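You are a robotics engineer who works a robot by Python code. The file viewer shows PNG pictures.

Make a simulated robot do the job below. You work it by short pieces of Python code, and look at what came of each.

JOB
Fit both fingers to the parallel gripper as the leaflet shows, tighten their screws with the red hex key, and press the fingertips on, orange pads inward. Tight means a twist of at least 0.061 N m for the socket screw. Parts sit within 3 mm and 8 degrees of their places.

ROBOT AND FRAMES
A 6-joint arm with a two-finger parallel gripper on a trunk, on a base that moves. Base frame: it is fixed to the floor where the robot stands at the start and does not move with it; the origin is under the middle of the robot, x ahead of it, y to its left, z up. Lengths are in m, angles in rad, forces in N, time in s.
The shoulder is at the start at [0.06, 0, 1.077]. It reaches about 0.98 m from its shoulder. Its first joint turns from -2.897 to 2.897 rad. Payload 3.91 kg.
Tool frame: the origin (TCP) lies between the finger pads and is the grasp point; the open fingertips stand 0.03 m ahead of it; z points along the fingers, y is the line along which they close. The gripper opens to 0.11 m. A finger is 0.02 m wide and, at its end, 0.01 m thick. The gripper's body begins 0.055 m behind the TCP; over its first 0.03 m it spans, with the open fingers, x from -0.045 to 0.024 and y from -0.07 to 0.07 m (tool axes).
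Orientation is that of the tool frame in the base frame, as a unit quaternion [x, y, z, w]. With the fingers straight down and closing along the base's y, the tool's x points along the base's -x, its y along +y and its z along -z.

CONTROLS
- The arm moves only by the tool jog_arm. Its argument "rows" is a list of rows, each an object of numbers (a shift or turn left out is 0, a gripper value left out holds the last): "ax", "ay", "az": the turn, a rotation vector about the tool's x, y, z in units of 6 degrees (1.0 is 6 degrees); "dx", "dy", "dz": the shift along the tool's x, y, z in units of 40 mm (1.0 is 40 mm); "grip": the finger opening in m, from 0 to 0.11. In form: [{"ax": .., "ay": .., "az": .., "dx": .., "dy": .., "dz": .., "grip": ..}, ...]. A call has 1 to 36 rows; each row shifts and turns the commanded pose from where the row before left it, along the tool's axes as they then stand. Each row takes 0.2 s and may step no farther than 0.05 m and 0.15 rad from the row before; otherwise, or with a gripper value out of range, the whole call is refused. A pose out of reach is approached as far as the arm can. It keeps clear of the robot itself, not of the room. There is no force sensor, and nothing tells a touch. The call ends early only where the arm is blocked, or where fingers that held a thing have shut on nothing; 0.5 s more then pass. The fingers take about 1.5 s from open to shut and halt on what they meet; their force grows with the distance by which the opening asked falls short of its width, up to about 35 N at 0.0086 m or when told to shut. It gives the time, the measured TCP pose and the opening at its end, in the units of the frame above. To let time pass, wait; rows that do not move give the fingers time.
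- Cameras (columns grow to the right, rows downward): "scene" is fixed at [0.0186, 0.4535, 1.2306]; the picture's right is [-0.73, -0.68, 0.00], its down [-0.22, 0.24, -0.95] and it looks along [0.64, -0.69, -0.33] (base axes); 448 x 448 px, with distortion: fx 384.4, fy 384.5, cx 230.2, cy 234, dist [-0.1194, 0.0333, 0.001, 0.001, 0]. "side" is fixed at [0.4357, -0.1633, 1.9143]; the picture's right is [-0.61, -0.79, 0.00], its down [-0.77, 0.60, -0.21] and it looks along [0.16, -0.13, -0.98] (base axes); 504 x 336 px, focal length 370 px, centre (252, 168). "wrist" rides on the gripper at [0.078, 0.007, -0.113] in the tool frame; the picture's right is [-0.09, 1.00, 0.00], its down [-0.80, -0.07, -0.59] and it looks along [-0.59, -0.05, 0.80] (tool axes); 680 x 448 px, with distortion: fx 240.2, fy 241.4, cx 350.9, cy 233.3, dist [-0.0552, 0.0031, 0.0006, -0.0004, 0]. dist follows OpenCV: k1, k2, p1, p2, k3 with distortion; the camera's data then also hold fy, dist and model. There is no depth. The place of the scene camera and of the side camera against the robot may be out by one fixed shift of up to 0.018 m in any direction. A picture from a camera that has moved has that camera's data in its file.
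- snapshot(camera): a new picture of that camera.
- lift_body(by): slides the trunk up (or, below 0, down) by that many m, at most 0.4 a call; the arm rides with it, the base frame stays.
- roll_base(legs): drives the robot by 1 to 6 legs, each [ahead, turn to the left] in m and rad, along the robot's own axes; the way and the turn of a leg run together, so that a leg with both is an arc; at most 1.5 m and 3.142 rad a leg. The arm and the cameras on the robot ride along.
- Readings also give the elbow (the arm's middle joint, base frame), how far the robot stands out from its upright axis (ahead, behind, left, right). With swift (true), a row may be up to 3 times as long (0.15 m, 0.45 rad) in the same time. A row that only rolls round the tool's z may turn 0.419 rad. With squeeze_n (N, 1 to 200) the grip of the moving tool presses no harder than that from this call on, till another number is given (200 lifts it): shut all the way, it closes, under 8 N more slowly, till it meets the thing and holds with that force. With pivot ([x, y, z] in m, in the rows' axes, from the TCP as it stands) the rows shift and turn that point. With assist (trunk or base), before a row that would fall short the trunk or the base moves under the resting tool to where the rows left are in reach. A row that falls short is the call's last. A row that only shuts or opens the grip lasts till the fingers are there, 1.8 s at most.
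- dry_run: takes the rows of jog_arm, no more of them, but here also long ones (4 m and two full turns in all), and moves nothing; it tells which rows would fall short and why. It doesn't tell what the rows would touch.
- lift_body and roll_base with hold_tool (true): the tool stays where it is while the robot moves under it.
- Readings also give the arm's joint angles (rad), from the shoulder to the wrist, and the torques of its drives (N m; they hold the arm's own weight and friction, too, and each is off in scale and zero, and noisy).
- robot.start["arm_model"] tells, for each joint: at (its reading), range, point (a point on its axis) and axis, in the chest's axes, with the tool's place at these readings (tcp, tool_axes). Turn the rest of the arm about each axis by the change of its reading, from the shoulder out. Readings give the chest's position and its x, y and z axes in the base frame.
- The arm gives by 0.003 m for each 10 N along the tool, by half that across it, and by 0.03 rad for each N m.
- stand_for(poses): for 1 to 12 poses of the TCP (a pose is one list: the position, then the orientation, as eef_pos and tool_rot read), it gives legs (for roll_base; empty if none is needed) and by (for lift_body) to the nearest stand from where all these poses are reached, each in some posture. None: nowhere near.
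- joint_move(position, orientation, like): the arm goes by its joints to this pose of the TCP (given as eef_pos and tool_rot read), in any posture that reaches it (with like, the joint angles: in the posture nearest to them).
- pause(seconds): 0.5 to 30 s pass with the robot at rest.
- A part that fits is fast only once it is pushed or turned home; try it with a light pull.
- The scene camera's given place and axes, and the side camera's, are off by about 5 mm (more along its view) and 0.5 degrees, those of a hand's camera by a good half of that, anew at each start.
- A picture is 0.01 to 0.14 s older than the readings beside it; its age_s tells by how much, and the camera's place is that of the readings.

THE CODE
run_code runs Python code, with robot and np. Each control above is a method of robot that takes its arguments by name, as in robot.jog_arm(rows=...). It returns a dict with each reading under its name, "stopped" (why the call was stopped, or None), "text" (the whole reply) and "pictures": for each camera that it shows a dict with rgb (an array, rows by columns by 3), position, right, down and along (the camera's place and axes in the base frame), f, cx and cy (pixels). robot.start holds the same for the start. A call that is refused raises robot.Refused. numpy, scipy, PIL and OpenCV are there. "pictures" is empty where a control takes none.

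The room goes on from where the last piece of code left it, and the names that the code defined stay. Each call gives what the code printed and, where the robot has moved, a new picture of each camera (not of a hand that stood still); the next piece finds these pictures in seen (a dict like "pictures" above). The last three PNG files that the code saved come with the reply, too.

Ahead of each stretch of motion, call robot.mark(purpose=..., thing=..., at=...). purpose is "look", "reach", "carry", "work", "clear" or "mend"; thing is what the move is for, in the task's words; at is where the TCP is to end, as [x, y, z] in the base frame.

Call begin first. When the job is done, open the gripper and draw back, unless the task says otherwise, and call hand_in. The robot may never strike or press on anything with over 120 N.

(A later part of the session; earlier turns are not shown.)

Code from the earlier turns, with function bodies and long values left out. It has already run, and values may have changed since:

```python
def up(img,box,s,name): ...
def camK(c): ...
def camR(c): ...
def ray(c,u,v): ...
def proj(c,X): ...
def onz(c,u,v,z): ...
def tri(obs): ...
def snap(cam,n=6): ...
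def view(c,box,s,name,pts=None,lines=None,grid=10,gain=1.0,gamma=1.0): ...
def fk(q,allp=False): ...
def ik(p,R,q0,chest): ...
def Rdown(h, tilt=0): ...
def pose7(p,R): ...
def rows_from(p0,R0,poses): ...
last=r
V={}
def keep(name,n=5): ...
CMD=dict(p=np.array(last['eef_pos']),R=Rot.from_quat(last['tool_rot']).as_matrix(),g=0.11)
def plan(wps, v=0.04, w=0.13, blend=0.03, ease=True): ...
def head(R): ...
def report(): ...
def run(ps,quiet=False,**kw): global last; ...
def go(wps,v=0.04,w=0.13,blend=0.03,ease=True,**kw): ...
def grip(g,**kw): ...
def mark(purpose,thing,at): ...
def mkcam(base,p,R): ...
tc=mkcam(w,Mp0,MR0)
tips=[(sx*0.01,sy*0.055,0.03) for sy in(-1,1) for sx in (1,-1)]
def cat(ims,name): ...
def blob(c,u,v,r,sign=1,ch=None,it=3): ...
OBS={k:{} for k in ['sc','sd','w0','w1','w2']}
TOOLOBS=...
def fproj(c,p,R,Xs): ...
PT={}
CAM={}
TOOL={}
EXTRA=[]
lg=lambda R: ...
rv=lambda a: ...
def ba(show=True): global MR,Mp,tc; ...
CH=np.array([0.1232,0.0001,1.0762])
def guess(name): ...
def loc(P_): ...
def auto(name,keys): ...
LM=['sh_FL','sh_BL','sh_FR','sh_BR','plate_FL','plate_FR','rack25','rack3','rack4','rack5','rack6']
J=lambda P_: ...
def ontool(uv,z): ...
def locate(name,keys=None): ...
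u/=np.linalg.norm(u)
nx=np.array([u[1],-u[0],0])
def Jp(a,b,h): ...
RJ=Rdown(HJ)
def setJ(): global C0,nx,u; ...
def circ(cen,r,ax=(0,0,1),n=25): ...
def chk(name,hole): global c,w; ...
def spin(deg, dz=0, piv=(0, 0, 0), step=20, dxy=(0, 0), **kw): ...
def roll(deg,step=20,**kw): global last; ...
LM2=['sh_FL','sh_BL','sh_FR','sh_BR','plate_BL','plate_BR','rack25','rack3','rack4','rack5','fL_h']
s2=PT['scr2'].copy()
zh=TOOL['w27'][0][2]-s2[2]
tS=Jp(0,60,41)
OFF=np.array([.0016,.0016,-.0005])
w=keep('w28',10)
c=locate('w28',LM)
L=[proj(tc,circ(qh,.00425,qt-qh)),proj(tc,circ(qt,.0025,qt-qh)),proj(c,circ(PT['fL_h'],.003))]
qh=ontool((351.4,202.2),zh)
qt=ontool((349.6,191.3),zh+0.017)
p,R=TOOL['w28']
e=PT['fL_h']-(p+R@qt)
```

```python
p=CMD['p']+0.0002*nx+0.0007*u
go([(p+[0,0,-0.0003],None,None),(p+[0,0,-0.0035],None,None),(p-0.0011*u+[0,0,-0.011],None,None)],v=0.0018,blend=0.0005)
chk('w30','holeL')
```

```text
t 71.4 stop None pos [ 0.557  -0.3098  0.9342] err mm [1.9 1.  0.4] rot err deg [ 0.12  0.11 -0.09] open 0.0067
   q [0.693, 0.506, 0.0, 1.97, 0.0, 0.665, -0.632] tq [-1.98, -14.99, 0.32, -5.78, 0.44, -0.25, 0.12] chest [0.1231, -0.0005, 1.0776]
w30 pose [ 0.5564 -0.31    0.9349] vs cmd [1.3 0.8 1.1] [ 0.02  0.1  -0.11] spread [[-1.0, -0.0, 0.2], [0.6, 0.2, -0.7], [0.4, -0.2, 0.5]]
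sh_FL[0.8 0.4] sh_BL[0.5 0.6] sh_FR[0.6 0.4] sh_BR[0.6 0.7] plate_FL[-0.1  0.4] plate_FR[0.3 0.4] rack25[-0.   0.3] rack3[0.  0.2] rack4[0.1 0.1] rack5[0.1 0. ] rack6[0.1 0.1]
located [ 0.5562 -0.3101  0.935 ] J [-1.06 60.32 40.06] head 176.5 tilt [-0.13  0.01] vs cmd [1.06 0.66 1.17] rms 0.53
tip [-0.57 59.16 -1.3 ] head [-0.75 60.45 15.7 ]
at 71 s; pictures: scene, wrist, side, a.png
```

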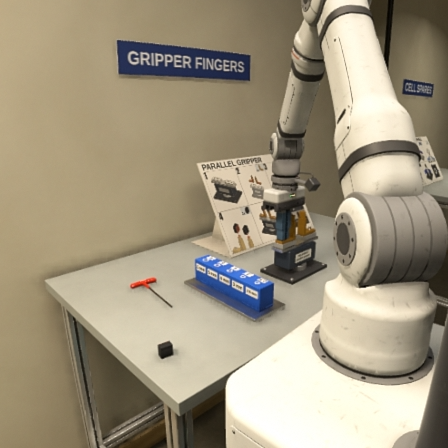

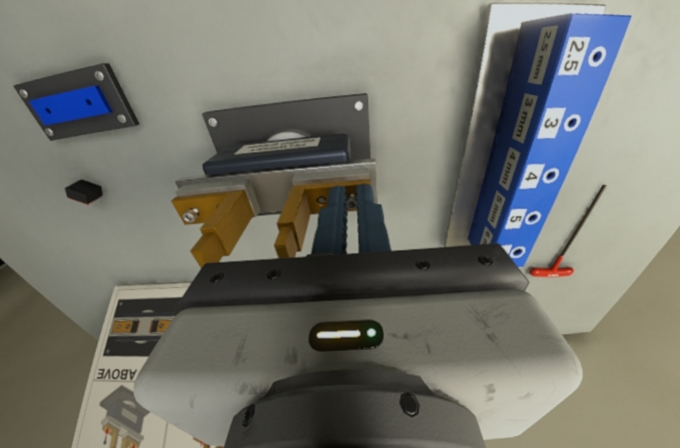

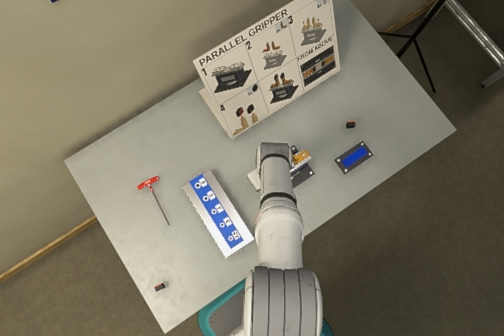

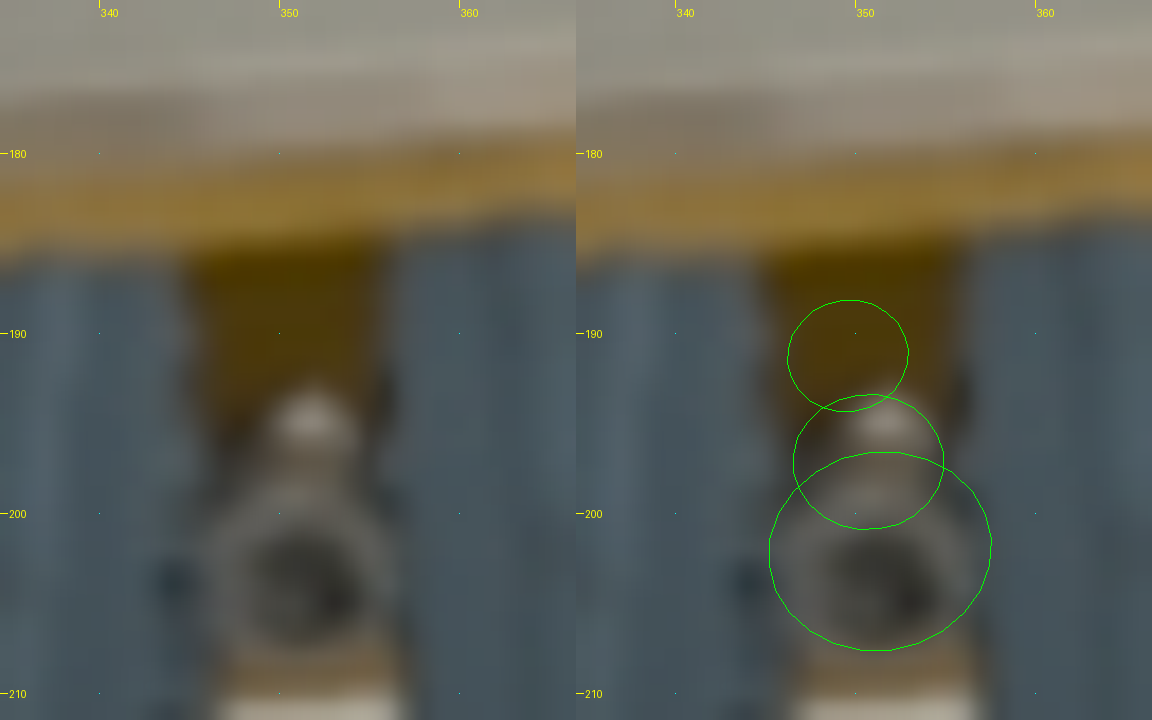

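```python
mark('work','screw',TOOL['w30'][0])
go([(CMD['p']+[-0.0004,-0.0005,-0.0003],None,None)],quiet=True)
try: 
    R_=CMD['R'].copy();pv=np.array([-0.0009,-0.0002,0]);roll(180,18,pivot=list(pv));CMD['p']=CMD['p']+R_@pv-CMD['R']@pv
except robot.Refused as e:
    print(e);spin(180,piv=(-0.0009,-0.0002,0),step=18)
LM2=['sh_FL','sh_BL','sh_FR','sh_BR','plate_BL','plate_BR','rack25','rack3','rack4','rack5','rack6']
w=keep('w31');c=locate('w31',LM2)
go([(CMD['p']+[0,0,0.0035],None,None)],v=0.0018)
w=keep('w32');c=locate('w32',LM2)
cat([view(V['w31'],(335,172,367,212),18,'a.png',gamma=.7),view(w,(335,172,367,212),18,'a.png',gamma=.7)],'a.png')
```

```text
t 74.4 stop None pos [ 0.5583 -0.3101  0.9356] err mm [3.6 1.2 2.1] rot err deg [-0.13 -0.45  0.03] open 0.0067
   q [0.693, 0.508, 0.0, 1.97, 0.005, 0.654, 2.503] tq [0.95, -15.68, 0.17, -4.25, -0.06, 0.41, -0.02] chest [0.1235, -0.0004, 1.0775]
w31 pose [ 0.5591 -0.3104  0.9346] vs cmd [2.7 1.4 1. ] [-0.19 -0.53  0.05] spread [[1.0, 0.3, -0.9], [-0.8, 0.3, 1.0], [-0.2, -0.6, -0.2]]
sh_FL[-1.   0.5] sh_BL[-0.9  0.5] sh_FR[-1.1  0.7] sh_BR[-0.7  0.8] plate_BL[ 0.3 -0.5] plate_BR[-0.1  0.2] rack25[-0.6 -0.4] rack3[-0.8 -0.6] rack4[-0.6 -0.7] rack5[-0.5 -0.9] rack6[-0.  -0.9]
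located [ 0.5591 -0.3105  0.9347] J [ 1.86 60.04 39.76] head -3.1 tilt [ 0.53 -0.21] vs cmd [2.59 1.23 1.17] rms 1.1
t 75.2 stop None pos [ 0.5583 -0.3101  0.9356] err mm [ 1.8  1.7 -1.4] rot err deg [-0.12 -0.34  0.03] open 0.0067
   q [0.693, 0.504, 0.0, 1.972, 0.005, 0.656, 2.501] tq [1.12, -19.75, 0.3, -6.67, -0.12, 0.53, -0.02] chest [0.1248, 0.0008, 1.0774]
w32 pose [ 0.5589 -0.3103  0.9351] vs cmd [ 2.4  1.5 -2. ] [-0.17 -0.47  0.07] spread [[1.2, 0.1, -1.3], [-0.6, 0.2, 0.5], [-0.5, -0.2, 0.8]]
sh_FL[-0.4  0.4] sh_BL[-0.6  0.5] sh_FR[-0.3  0.4] sh_BR[0.2 0.5] plate_BL[-0.1  0.2] plate_BR[-0.1  0.1] rack25[-0.5  0.5] rack3[-0.5  0.5] rack4[-0.7  0.4] rack5[-0.6  0.4] rack6[-0.6  0.4]
located [ 0.5591 -0.3105  0.9347] J [ 1.89 60.07 39.74] head -3.26 tilt [ 0.48 -0.19] vs cmd [ 2.62  1.25 -2.36] rms 0.8
at 75 s; pictures: scene, wrist, side, a.png
```

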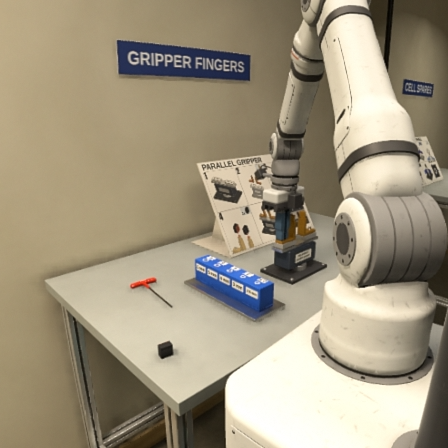

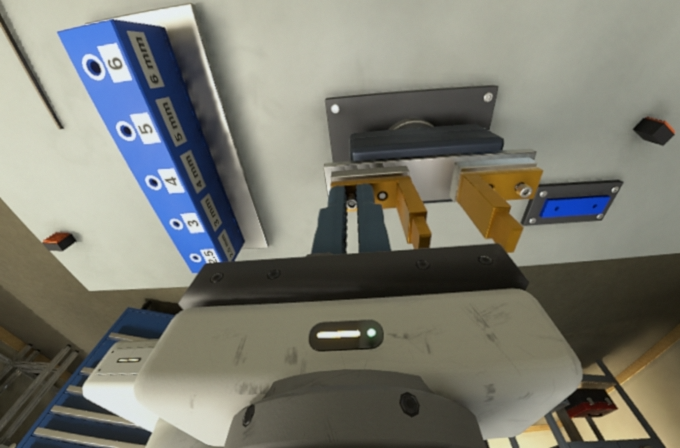

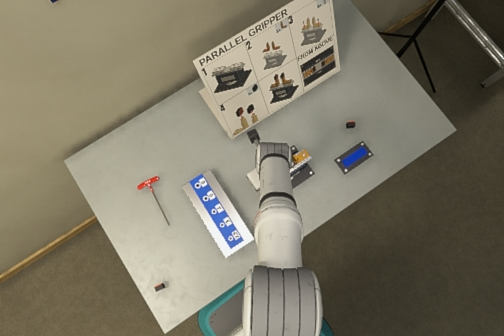

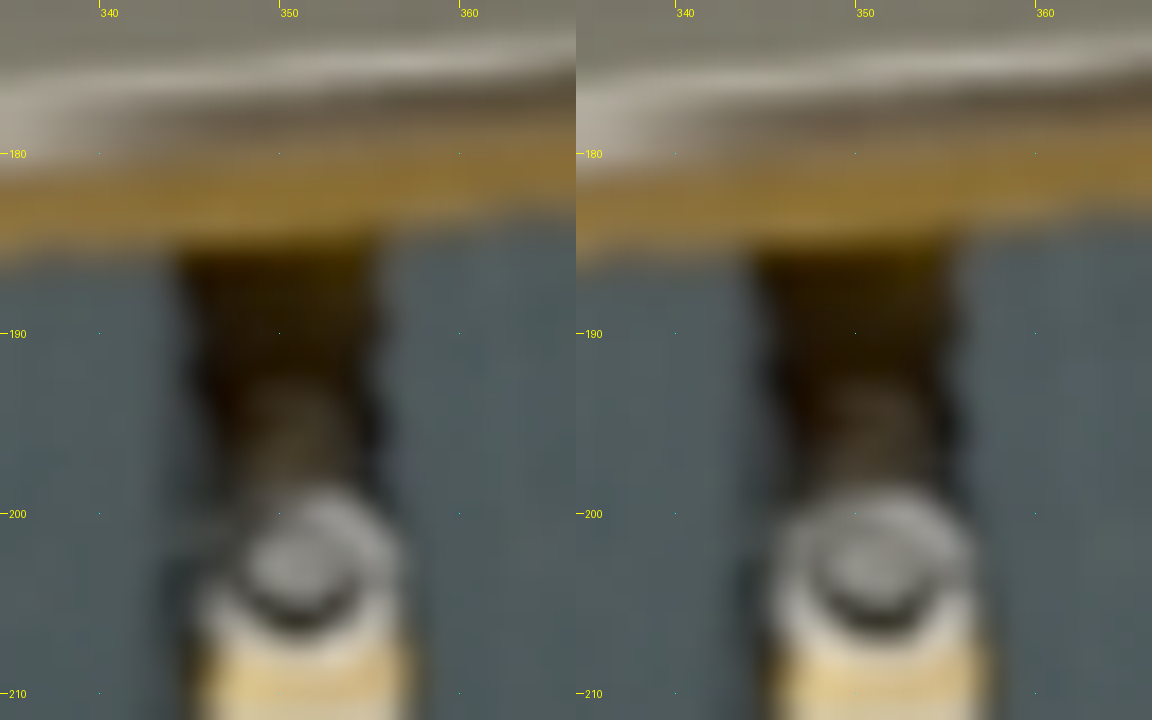

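```python
mark('clear','screw',CMD['p']+[0,0,0.05])
run([(CMD['p']+[0,0,-0.002],CMD['R'],None),(CMD['p']+[0,0,-0.002],CMD['R'],0.016)],quiet=True)
go([(CMD['p']+[0,0,0.02],None,None)],v=0.012)
w=keep('w33');c=locate('w33',LM2)
view(w,(320,150,540,250),7,'a.png',gamma=.7,pts=proj(c,[PT[k]+[0,0,h] for h in(.007,.015) for k in('holeL','holeR')]))
cat([view(V['w4'],(100,160,190,250),8,'b.png'),view(V['w30'],(520,175,620,285),7,'b.png')],'b.png')
cat([view(w,(30,90,100,160),9,'c.png'),view(w,(40,200,110,260),10,'c.png')],'c.png')
```

```text
t 77.0 stop None pos [ 0.558  -0.31    0.9545] err mm [ 1.5  1.8 -0.5] rot err deg [ 0.34 -0.24  0.03] open 0.0157
   q [0.695, 0.473, 0.0, 1.957, 0.007, 0.712, 2.499] tq [0.06, -18.1, 0.67, -7.47, 0.06, 0.04, 0.02] chest [0.1248, 0.0006, 1.0767]
w33 pose [ 0.5582 -0.3107  0.9547] vs cmd [ 1.7  1.1 -0.3] [ 0.22 -0.26  0.05] spread [[0.7, -0.7, 0.1], [-0.2, 0.7, -0.2], [-0.5, -0.0, 0.2]]
sh_FL[-0.4 -0.1] sh_BL[-0.2 -0. ] sh_FR[-0.3 -0.2] sh_BR[-0.1 -0. ] plate_BL[ 0.1 -0.2] plate_BR[-0.1 -0.3] rack25[-0.3  0. ] rack3[-0.2  0. ] rack4[-0.3  0. ] rack5[-0.2 -0. ] rack6[-0.3 -0.1]
located [ 0.5581 -0.3108  0.9547] J [ 0.91 59.76 59.76] head -3.29 tilt [0.24 0.19] vs cmd [ 1.62  1.   -0.33] rms 0.51
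at 77 s; pictures: scene, wrist, side, a.png, b.png, c.png
```

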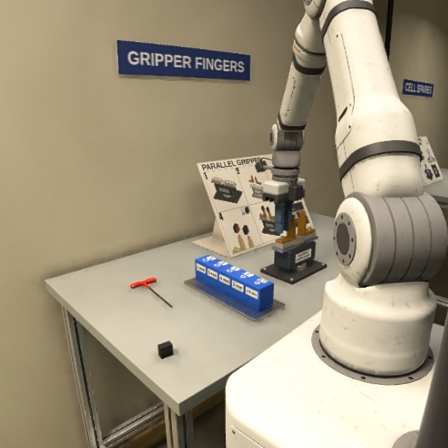

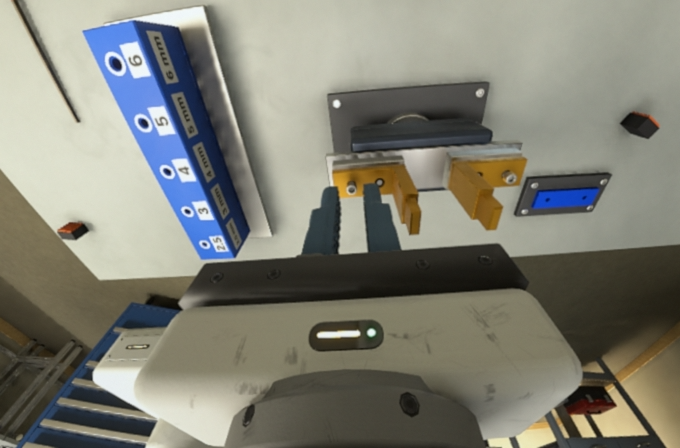

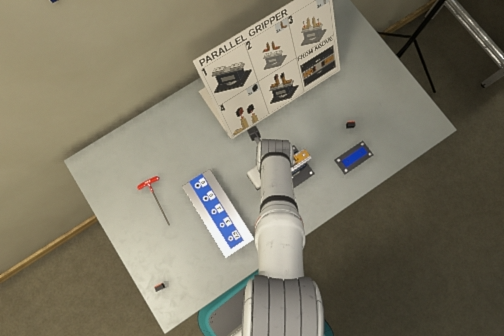

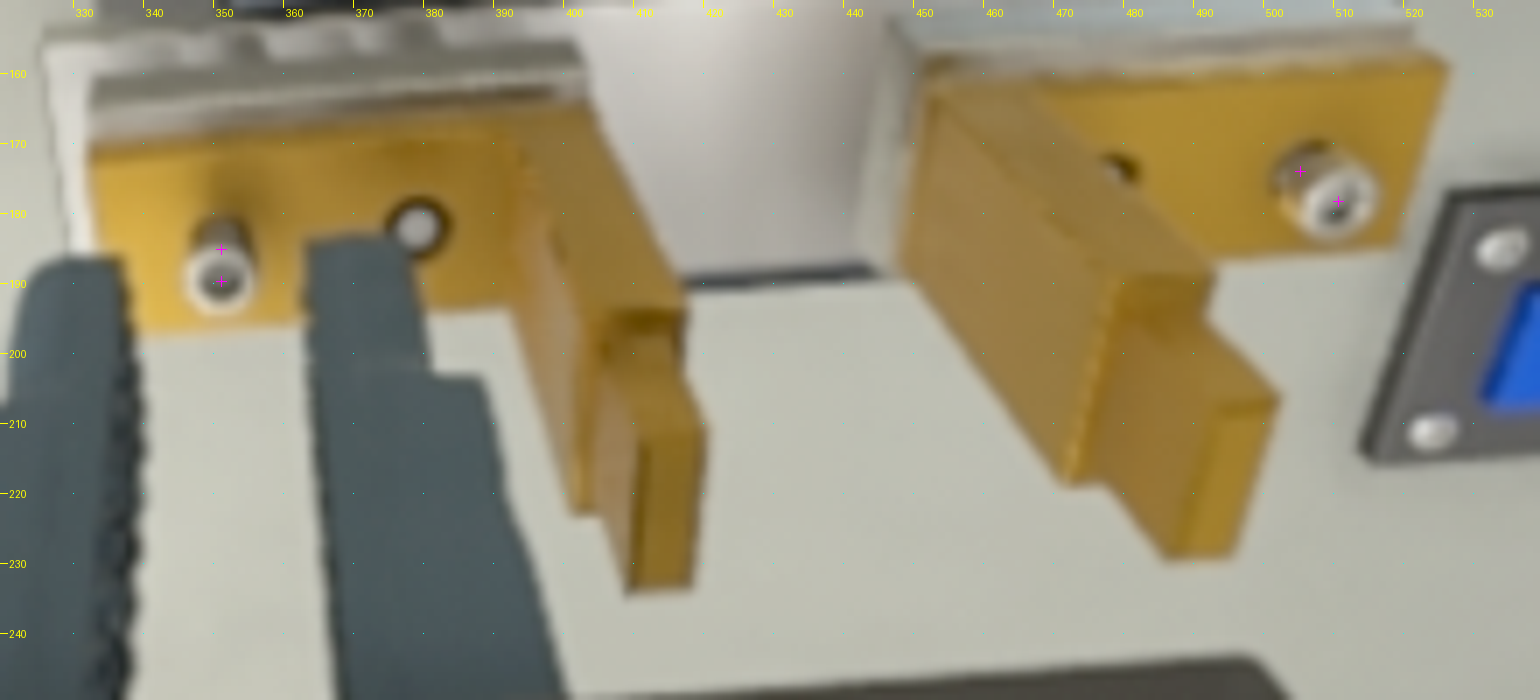

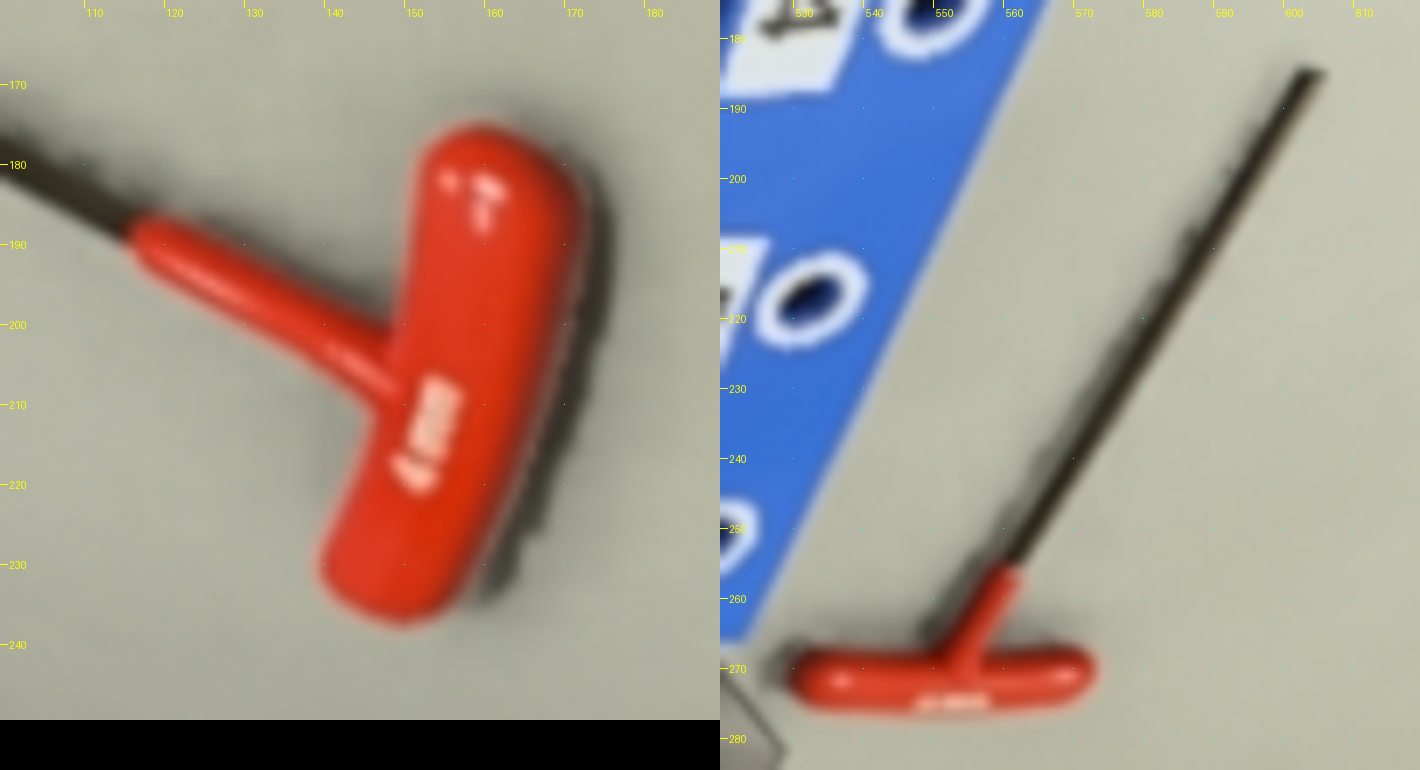

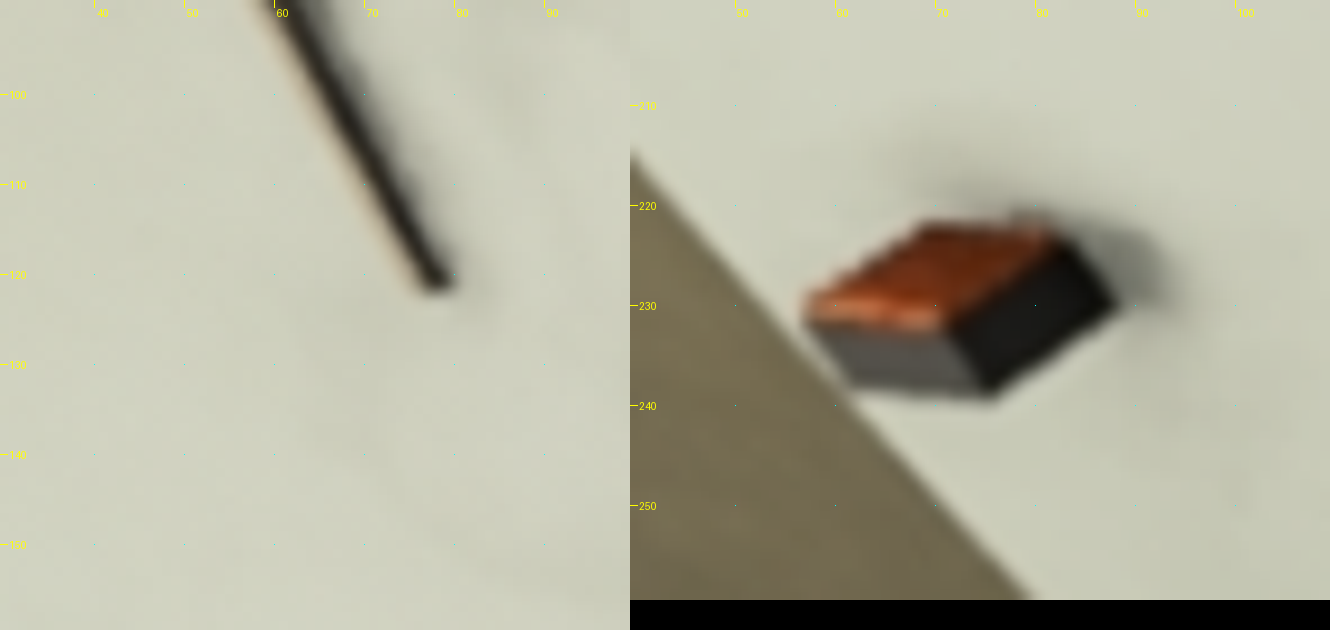

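```python
for k in('w18','w24','w27','w28','w29','w31','w32'): OBS[k]={}
OBS['w33'].update(keytip=(77.4,121.9,.5),sL=(351,189.4),sR=(510.4,178.4));OBS['w25'].update(sR=(350,189))
OBS['w30'].update(keytip=(604.2,184.4,.5),neck=(560.8,255.3,.6))
OBS['w3'].update(neck=(159.5,162.2,.6));OBS['w4']=dict(neck=(115.8,188.7,.6))
OBS['w5'].pop('keytip');PT['sL']=PT['holeL']+[0,0,.015];PT['sR']=PT['holeR']+[0,0,.015]
EXTRA.append(lambda P:np.r_[(P['sL']-P['holeL'])[:2],(P['sR']-P['holeR'])[:2]]/.0001)
ba(['keytip','neck','holeL','holeR','sL','sR','rack4','rack5','rack6']);setJ()
print(proj(tc,tips)-np.array([t[1] for t in TOOLOBS]))
e1=tri([(CAM['w3'],196.3,158.5),(CAM['w4'],161.3,184.5),(CAM['w30'],567.3,270.7)]);e2=tri([(CAM['w3'],182.3,198),(CAM['w4'],149,230.3),(CAM['w30'],535.8,272)])
print(e1,e2)
sd_=PT['keytip']-PT['neck'];print(np.linalg.norm(sd_),np.degrees(np.arctan2(sd_[1],sd_[0])));sdir=sd_/np.linalg.norm(sd_);hK=np.degrees(np.arctan2(sd_[1],sd_[0]))
hdir=np.cross([0,0,-1],sdir);hdir/=np.linalg.norm(hdir)
K=lambda P_:np.round(np.array([-(P_-PT['keytip'])@sdir,(P_-PT['keytip'])@hdir])*1e3,1)
print(K(e1[0]),K(e2[0]))
for uv in [(148.5,200.5),(146,210.5),(167,208),(160,174.5),(150,237.8),(120,186),(118,193.5)]: print(uv,K(onz(CAM['w4'],*uv,0.8062)))
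print(J(PT['sL']),J(PT['sR']))
```

```text
cost 309.2 dof 628 mount mm [-0.5  2.7 -7.3] +- [0.2 0.3 0.4] deg [0.04 0.16 0.01] +- [0.04 0.03 0.03] Mp [ 0.0802  0.0065 -0.1201]
keytip [ 0.6368 -0.0075  0.8002] [0.4 0.4 0.6]
neck [ 0.7458 -0.0255  0.8037] [0.6 0.7 0.8]
holeL [ 0.5573 -0.3105  0.895 ] [0.2 0.2 0.6]
holeR [ 0.5503 -0.4301  0.895 ] [0.2 0.2 0.6]
sL [ 0.5573 -0.3105  0.9093] [0.3 0.2 0.8]
sR [ 0.5503 -0.4301  0.9099] [0.2 0.2 0.6]
rack4 [ 0.5804 -0.1373  0.8641] [0.2 0.3 0.5]
rack5 [ 0.6242 -0.1409  0.8641] [0.2 0.3 0.5]
rack6 [ 0.668  -0.1445  0.8641] [0.2 0.3 0.5]
[[ 0.4477 -0.3056]
 [ 0.6717  0.6669]
 [-0.7841  0.2774]
 [-0.8141  1.1639]]
(array([ 0.7821, -0.0024,  0.8041]), [array([0.1, 0.1]), array([-0., -0.]), array([ 0.1, -0. ])]) (array([ 0.7745, -0.0566,  0.8059]), [array([-0. , -0.2]), array([-0.4, -0.4]), array([-0.3,  0.3])])
0.11050972372327325 170.6239760835035
[142.6  28.7] [144. -26.]
(148.5, 200.5) [137.7   8. ]
(146, 210.5) [137.9  -4.2]
(167, 208) [152.9  10.3]
(160, 174.5) [140.6  39.1]
(150, 237.8) [147.1 -34.9]
(120, 186) [114.4   7.5]
(118, 193.5) [114.   -1.4]
[ 0.   59.94 14.29] [ -0.01 -59.93  14.82]
at 77 s; pictures: none, as the robot has not moved
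```

```python
ZT=0.7992
RK=Rdown(hK,30)
corner=PT['keytip']-0.128*sdir;corner[2]=ZT+0.0007
gK=corner-RK@np.array([-0.01,0,0.03]);print(gK)
ktip=RK.T@(PT['keytip']+[0,0,.001]-gK);kax=RK.T@sdir;print(ktip,kax)
def Rkey(psi,ax):
    # tool orientation with the key's axis (tool coords) straight down, and the tool's z heading psi
    a=ax/np.linalg.norm(ax);b=np.array([0,0,1.])-a*a[2];b/=np.linalg.norm(b);T=np.array([a,b,np.cross(a,b)]).T
    A=np.array([0,0,-1.]);B=np.array([np.cos(np.radians(psi)),np.sin(np.radians(psi)),0]);return np.array([A,B,np.cross(A,B)]).T@T.T
def sim(ps,q,every=3):
    qs=[]
    for i,(p,R,g) in enumerate(ps):
        q2,e=ik(p,R,q,CH);dq=np.abs(q2-q).max();q=q2;qs.append(q)
        if i%every==0 or i==len(ps)-1 or e>1e-4: print(i,np.round(p,3),np.round(q,2),'dq',round(dq,2),'FAIL' if e>1e-4 else '')
    return q
save=dict(CMD)
for psi in (35,50):
    CMD.update(p=gK,R=RK);q,e=ik(gK,RK,[0,1,0,1,0,1.5,0],CH);print(q,e)
    RR=Rkey(psi,kax);pR=PT['rack4']-RR@ktip
    ps=plan([(gK+[0,0,0.05],None,None),(gK+[-0.05,-0.03,0.19],rv(np.radians(-40)*hdir*-1)@RK if False else Rdown(hK+psi*.6,-10),None),(pR+[0,0,.03],RR,None),(pR+[0,0,-.06],None,None)])
    sim(ps,q)
    print('tip',[np.round(p+R@ktip,3).tolist() for p,R,g in ps[::3]]);print('cam',ps[-1][0]+RR@Mp,'wrist',ps[-1][0]-.205*RR[:,2])
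CMD.update(save)
```

```text
[ 0.7693 -0.0294  0.8309]
[0.1014 0.     0.0928] [0.8498 0.     0.5271]
[0.0672 1.1308 0.     1.1229 0.0487 1.4096 0.0756] 9.41088083601558e-10
0 [ 0.769 -0.029  0.846] [0.07 1.11 0.   1.13 0.05 1.43 0.08] dq 0.03 
3 [ 0.754 -0.038  0.923] [ 0.07  0.83  0.    1.4   0.02  1.22 -0.03] dq 0.13 
6 [ 0.73  -0.053  0.99 ] [ 0.11  0.54  0.    1.72  0.03  0.87 -0.25] dq 0.11 
9 [ 0.685 -0.079  1.023] [ 0.24  0.31  0.    2.04  0.4   0.54 -0.84] dq 0.3 
12 [ 0.621 -0.116  1.026] [ 0.51  0.21  0.    2.3   1.25  0.61 -2.01] dq 0.35 
15 [ 0.562 -0.15   1.019] [ 0.81  0.3   0.    2.41  1.44  1.01 -2.63] dq 0.17 
18 [ 0.56  -0.152  0.939] [ 0.82  0.53  0.    2.42  1.58  1.   -2.91] dq 0.05 
tip [[0.637, -0.007, 0.817], [0.629, -0.03, 0.866], [0.631, -0.063, 0.895], [0.624, -0.094, 0.9], [0.602, -0.12, 0.89], [0.583, -0.136, 0.883], [0.58, -0.137, 0.804]]
cam [ 0.4376 -0.2294  0.9344] wrist [ 0.4169 -0.2518  1.0473]
[0.0672 1.1308 0.     1.1229 0.0487 1.4096 0.0756] 9.41088083601558e-10
0 [ 0.769 -0.029  0.846] [0.07 1.1  0.   1.13 0.05 1.43 0.08] dq 0.03 
3 [ 0.756 -0.038  0.919] [ 0.07  0.85  0.    1.38  0.02  1.24 -0.07] dq 0.12 
6 [ 0.734 -0.051  0.98 ] [ 0.1   0.58  0.    1.68  0.03  0.92 -0.33] dq 0.1 
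9 [ 0.7   -0.071  1.022] [ 0.21  0.36  0.    1.94  0.3   0.65 -0.85] dq 0.26 
12 [ 0.641 -0.109  1.025] [ 0.46  0.27  0.    2.17  0.96  0.69 -1.83] dq 0.31 
15 [ 0.581 -0.146  1.028] [ 0.75  0.32  0.    2.25  1.18  1.04 -2.45] dq 0.16 
18 [ 0.564 -0.157  0.955] [ 0.82  0.54  0.    2.27  1.26  1.09 -2.76] dq 0.08 
19 [ 0.564 -0.157  0.939] [ 0.82  0.58  0.    2.26  1.28  1.08 -2.81] dq 0.04 
tip [[0.637, -0.007, 0.817], [0.629, -0.033, 0.865], [0.631, -0.069, 0.89], [0.633, -0.098, 0.905], [0.611, -0.121, 0.891], [0.588, -0.135, 0.891], [0.58, -0.137, 0.819]]
cam [ 0.4662 -0.2632  0.9344] wrist [ 0.4521 -0.2902  1.0473]
at 77 s; pictures: none, as the robot has not moved
```

```python
RK=Rdown(hK,35)
corner=PT['keytip']-0.1275*sdir;corner[2]=ZT+0.0007
gK=corner-RK@np.array([-0.01,0,0.03]);print(gK)
OFF=np.array([.0018,.0012,-.0008])
mark('reach','red hex key',gK)
go([(CMD['p']+[0.005,0.02,0.02],Rdown(5),None),((0.66,-0.17,0.97),Rdown(88,12),0.024),(gK-OFF+[0,0,0.07],RK,None),(gK-OFF+[0,0,0.018],None,None)],v=0.03,w=0.145)
w=keep('w34');c=guess('w34')
view(w,(290,40,420,250),5,'a.png',pts=proj(c,[PT['keytip'],PT['neck']]))
print(proj(c,[PT[k] for k in LM]))
```

```text
[ 0.7714 -0.0297  0.8302]
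t 82.6 stop None pos [ 0.7717 -0.0289  0.8483] err mm [ 2.1  2.  -0.7] rot err deg [ 0.01  0.05 -0.13] open 0.0247
   q [0.068, 1.164, 0.0, 1.03, 0.054, 1.559, 0.08] tq [0.41, -28.06, 0.51, -7.46, 0.07, 0.52, 0.1] chest [0.125, 0.0006, 1.0767]
w34 pose [ 0.7712 -0.0293  0.8479] vs cmd [ 1.6  1.6 -1.1] [ 0.02  0.14 -0.09] spread [[0.3, -0.6, 0.2], [0.5, 0.4, 0.4], [-0.8, 0.3, -0.6]]
[[-139.8097   51.1016]
 [-134.4379   83.8594]
 [-209.4273   68.3479]
 [-199.4672  101.7575]
 [  19.9233   28.4036]
 [ -77.9938   72.4898]
 [ 110.1853 -139.1487]
 [ 111.3486  -87.4241]
 [ 112.637   -31.2238]
 [ 115.8088   31.0687]
 [ 121.5268   99.0426]]
at 83 s; pictures: scene, wrist, side, a.png
```

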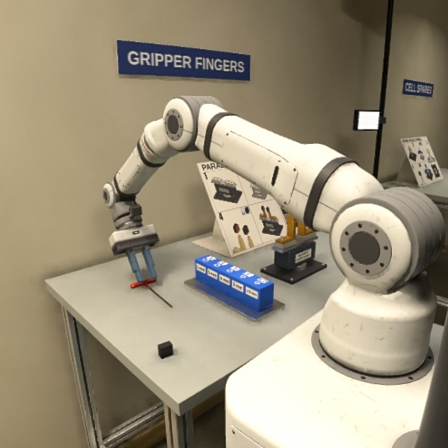

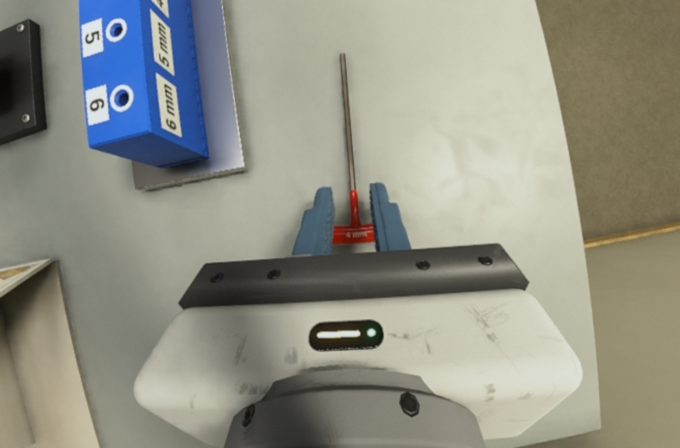

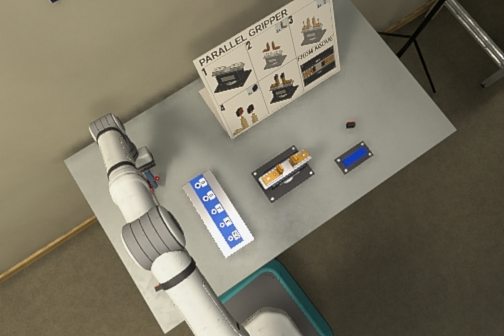

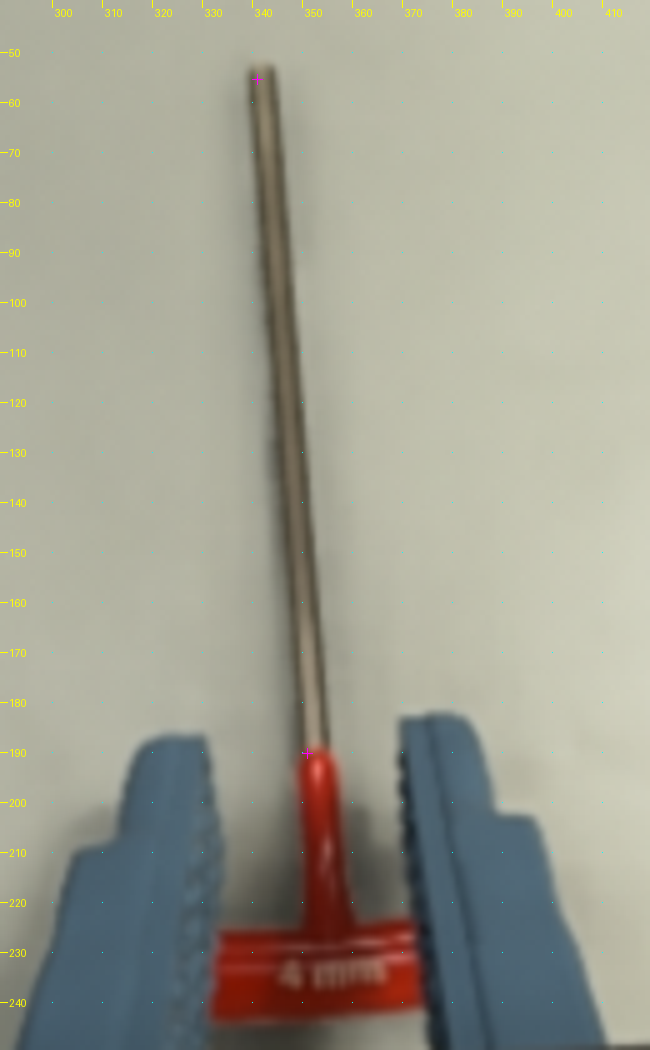

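```python
auto('w34',['rack5','rack6','plate_FL','plate_BL'])
OBS['w34'].update(keytip=(342,52.8,.4),neck=(353.1,188.7,.5))
ba(['keytip','neck']);setJ();c=CAM['w34']
sd_=PT['keytip']-PT['neck'];sdir=sd_/np.linalg.norm(sd_);hK=np.degrees(np.arctan2(sd_[1],sd_[0]));print(hK,np.linalg.norm(sd_))
for uv in [(342,225.3),(342,243.5),(349.7,205),(358,205)]: print(uv,K(onz(c,*uv,0.805)))
hf=K(onz(c,355,224.5,0.805))[0]*1e-3
corner=PT['keytip']-(hf-0.011)*sdir;corner[2]=ZT+0.0005
RK=Rdown(hK,35);gK=corner-RK@np.array([-0.01,0,0.03]);OFF=TOOL['w34'][0]-CMD['p'];print(gK,OFF)
assert np.linalg.norm(gK-[0.7714,-0.0297,0.8302])<.003
go([(gK-OFF+[0,0,-0.0005],RK,0.02)],v=0.007)
grip(0.0,squeeze_n=30)
w=keep('w35');c=locate('w35',['rack5','rack6','plate_BL'])
view(w,(290,25,420,260),5,'a.png',pts=proj(c,[PT['keytip'],PT['neck']]))
s=snap('scene');view(s,(115,250,185,315),12,'b.png')
```

```text
rack5[ 0.1 -1.6] rack6[-0.2 -1.3] plate_FL[ 1.  -1.1] plate_BL[ 0.9 -0.8]
cost 338.1 dof 652 mount mm [-0.5  2.9 -7.6] +- [0.2 0.2 0.4] deg [0.04 0.16 0.02] +- [0.04 0.03 0.03] Mp [ 0.0802  0.0065 -0.1205]
   w3 [('plate_BL', array([0.7, 0.6]))]
   w30 [('neck', array([ 1.2, -0.2]))]
   w34 [('keytip', array([-0.3,  0.8]))]
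keytip [ 0.6366 -0.0073  0.8009] [0.3 0.3 0.5]
neck [ 0.746  -0.0246  0.8046] [0.4 0.4 0.8]
171.03944732219642 0.11083704110262042
(342, 225.3) [138.3  -9.6]
(342, 243.5) [152.4 -10.7]
(349.7, 205) [123.1  -2.4]
(358, 205) [123.6   4. ]
[ 0.7714 -0.0286  0.83  ] [ 0.002   0.0012 -0.0013]
t 84.0 stop None pos [ 0.7721 -0.0289  0.8308] err mm [2.8 0.8 0. ] rot err deg [-0.09  0.17 -0.15] open 0.0218
   q [0.066, 1.194, 0.0, 1.018, 0.051, 1.541, 0.073] tq [0.36, -27.48, 0.22, -6.94, 0.09, 0.66, 0.02] chest [0.1249, 0.0006, 1.0767]
t 85.2 stop None pos [ 0.7723 -0.029   0.8308] err mm [3.  0.7 0. ] rot err deg [ 0.06  0.27 -0.07] open 0.0054
   q [0.068, 1.196, 0.0, 1.014, 0.052, 1.545, 0.073] tq [-0.32, -27.33, 0.36, -7.77, 0.18, 0.57, 0.01] chest [0.1249, 0.0006, 1.0767]
w35 pose [ 0.7714 -0.0292  0.8303] vs cmd [ 2.1  0.5 -0.5] [ 0.05  0.29 -0.04] spread [[-0.2, 0.1, -0.4], [0.9, 0.2, 0.5], [-0.6, -0.3, -0.1]]
rack6[ 0.2 -0.8]
located [ 0.7717 -0.0294  0.8302] J [197.76 352.91 -65.17] head 171.01 tilt [-32.7    5.18] vs cmd [ 2.38  0.29 -0.53] rms 0.34
at 85 s; pictures: scene, wrist, side, a.png, b.png
```

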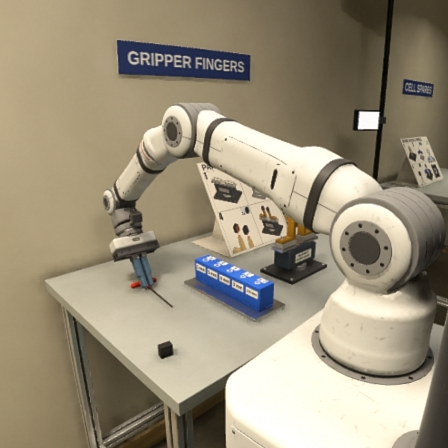

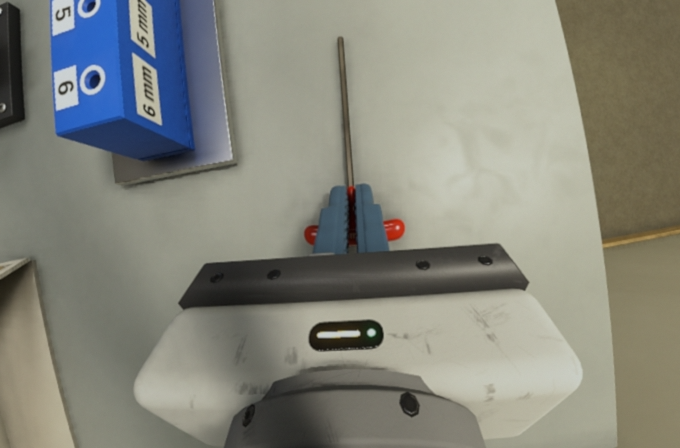

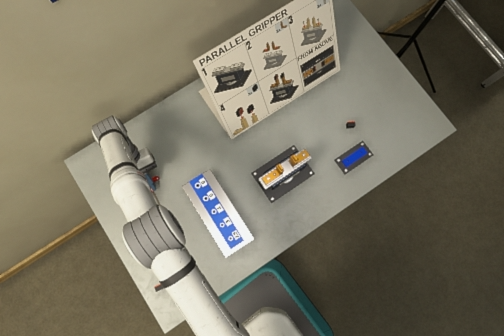

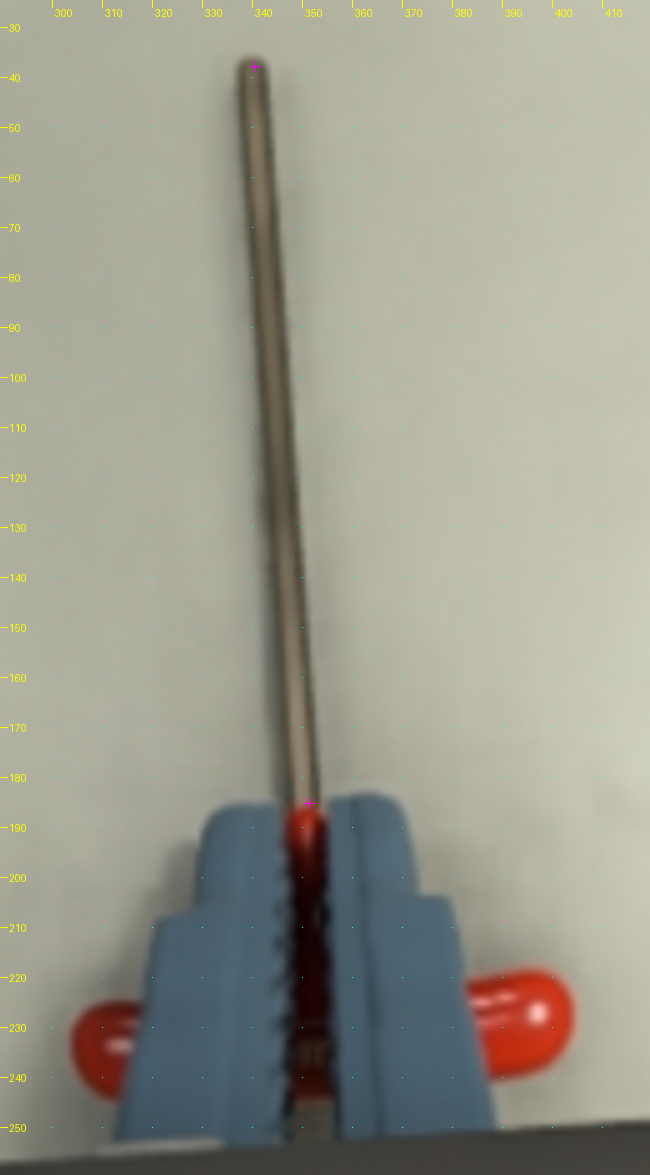

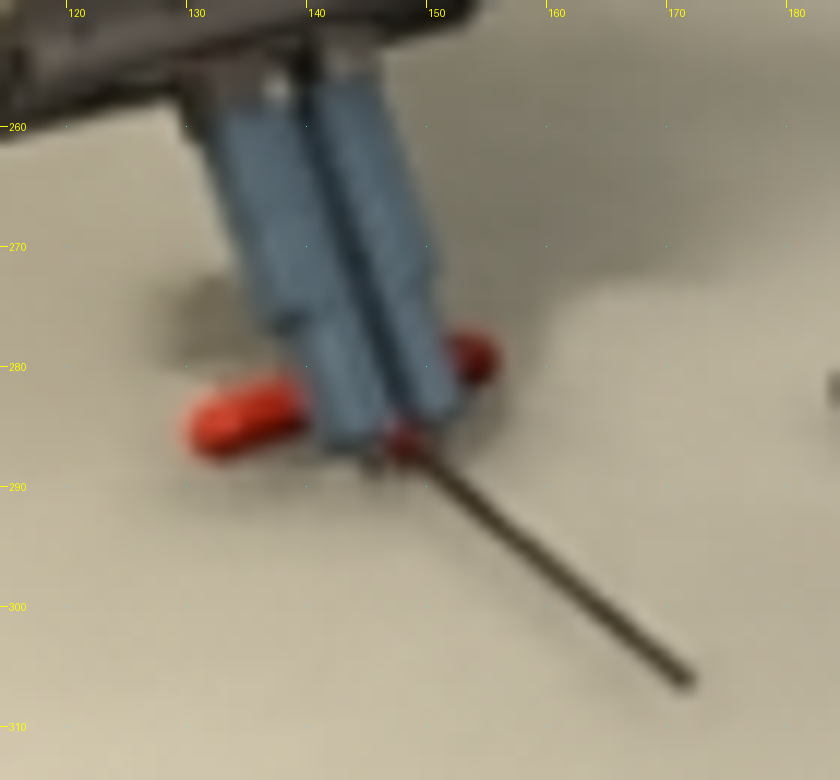

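```python
p,R=TOOL['w35'];KEYHOME=(CMD['p'].copy(),CMD['R'].copy())
ktip=R.T@(onz(c,340.1,36.8,0.8012)-p);kneck=R.T@(onz(c,350.9,185.5,0.8044)-p);kax=(ktip-kneck)/np.linalg.norm(ktip-kneck);print(ktip,kneck,kax,np.linalg.norm(ktip-kneck))
RR=Rkey(46,kax);pR=PT['rack4']-RR@ktip
mark('carry','red hex key',pR+[0,0,-.05])
go([(CMD['p']+[0,0,0.035],None,None)],v=0.015)
w=keep('w36',3)
cat([view(V['w35'],(300,25,410,250),4,'a.png'),view(w,(300,25,410,250),4,'a.png')],'a.png')
def tipend(img):
    g=img[20:70,336:345].astype(float).mean(2).min(1);return 20+np.argmax(g<(g[:5].mean()+g[-10:].mean())/2)
print(tipend(V['w35']['rgb']),tipend(w['rgb']))
assert abs(tipend(V['w35']['rgb'])-tipend(w['rgb']))<=2 and last['opening']>0.004
OFF=np.array([.0018,.0012,-.0008])
ps=plan([(CMD['p']+[0,0,0.02],None,None),(gK+[-0.05,-0.03,0.19],Rdown(hK+28,-5),None),(pR-OFF+[0,0,.035],RR,None),(pR-OFF+[0,0,.012],None,None)],v=0.03,w=0.09)
sim(ps,np.array(last['joint angles']),5)
r=robot.dry_run(rows=rows_from(CMD['p'],CMD['R'],ps));print(r['text']);assert 'every row' in r['text']
run(ps)
w=keep('w37');c=guess('w37');p,R=TOOL['w37']
view(w,(290,0,400,70),10,'b.png',pts=proj(c,[PT['rack4'],p+R@ktip]))
s=snap('scene');view(s,(200,205,280,290),10,'c.png',pts=proj(CAM['sc'],[PT['rack4'],p+R@ktip,p+R@kneck]))
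```

```text
[0.0954 0.0004 0.1031] [0.0063 0.0004 0.0361] [ 0.7992 -0.0001  0.601 ] 0.11141186235909084
t 86.6 stop None pos [ 0.7711 -0.0293  0.8658] err mm [1.8 0.4 0. ] rot err deg [ 0.06  0.27 -0.07] open 0.0054
   q [0.066, 1.134, 0.0, 1.038, 0.052, 1.581, 0.075] tq [-0.21, -27.77, 0.19, -7.87, 0.13, 0.77, 0.1] chest [0.1251, 0.0006, 1.0767]
37 37
0 [ 0.769 -0.03   0.877] [0.07 1.11 0.   1.05 0.05 1.59 0.07] dq 0.02 
5 [ 0.747 -0.043  0.947] [ 0.08  0.78  0.    1.44 -0.    1.22 -0.15] dq 0.08 
10 [ 0.722 -0.058  1.014] [ 0.12  0.47  0.    1.76  0.04  0.85 -0.46] dq 0.08 
15 [ 0.654 -0.1    1.028] [ 0.36  0.27  0.    2.1   0.66  0.63 -1.4 ] dq 0.23 
20 [ 0.582 -0.144  1.036] [ 0.71  0.25  0.    2.27  1.13  0.93 -2.31] dq 0.13 
23 [ 0.561 -0.157  1.016] [ 0.8   0.33  0.    2.29  1.19  1.04 -2.53] dq 0.03 
every row is in reach
t 91.8 stop None pos [ 0.5634 -0.1554  1.0144] err mm [ 1.9  1.4 -1.2] rot err deg [-0.28  0.19 -0.04] open 0.0054
   q [0.798, 0.332, 0.0, 2.295, 1.192, 1.03, -2.532] tq [-0.05, -14.85, 0.15, -5.47, 0.44, 0.78, 0.05] chest [0.1249, 0.0005, 1.0767]
w37 pose [ 0.5637 -0.1557  1.0148] vs cmd [ 2.2  1.2 -0.8] [-0.32  0.19  0.02] spread [[0.4, -0.1, 0.2], [-0.3, 0.3, -0.4], [-0.1, -0.1, 0.2]]
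at 92 s; pictures: scene, wrist, side, a.png, b.png, c.png
```

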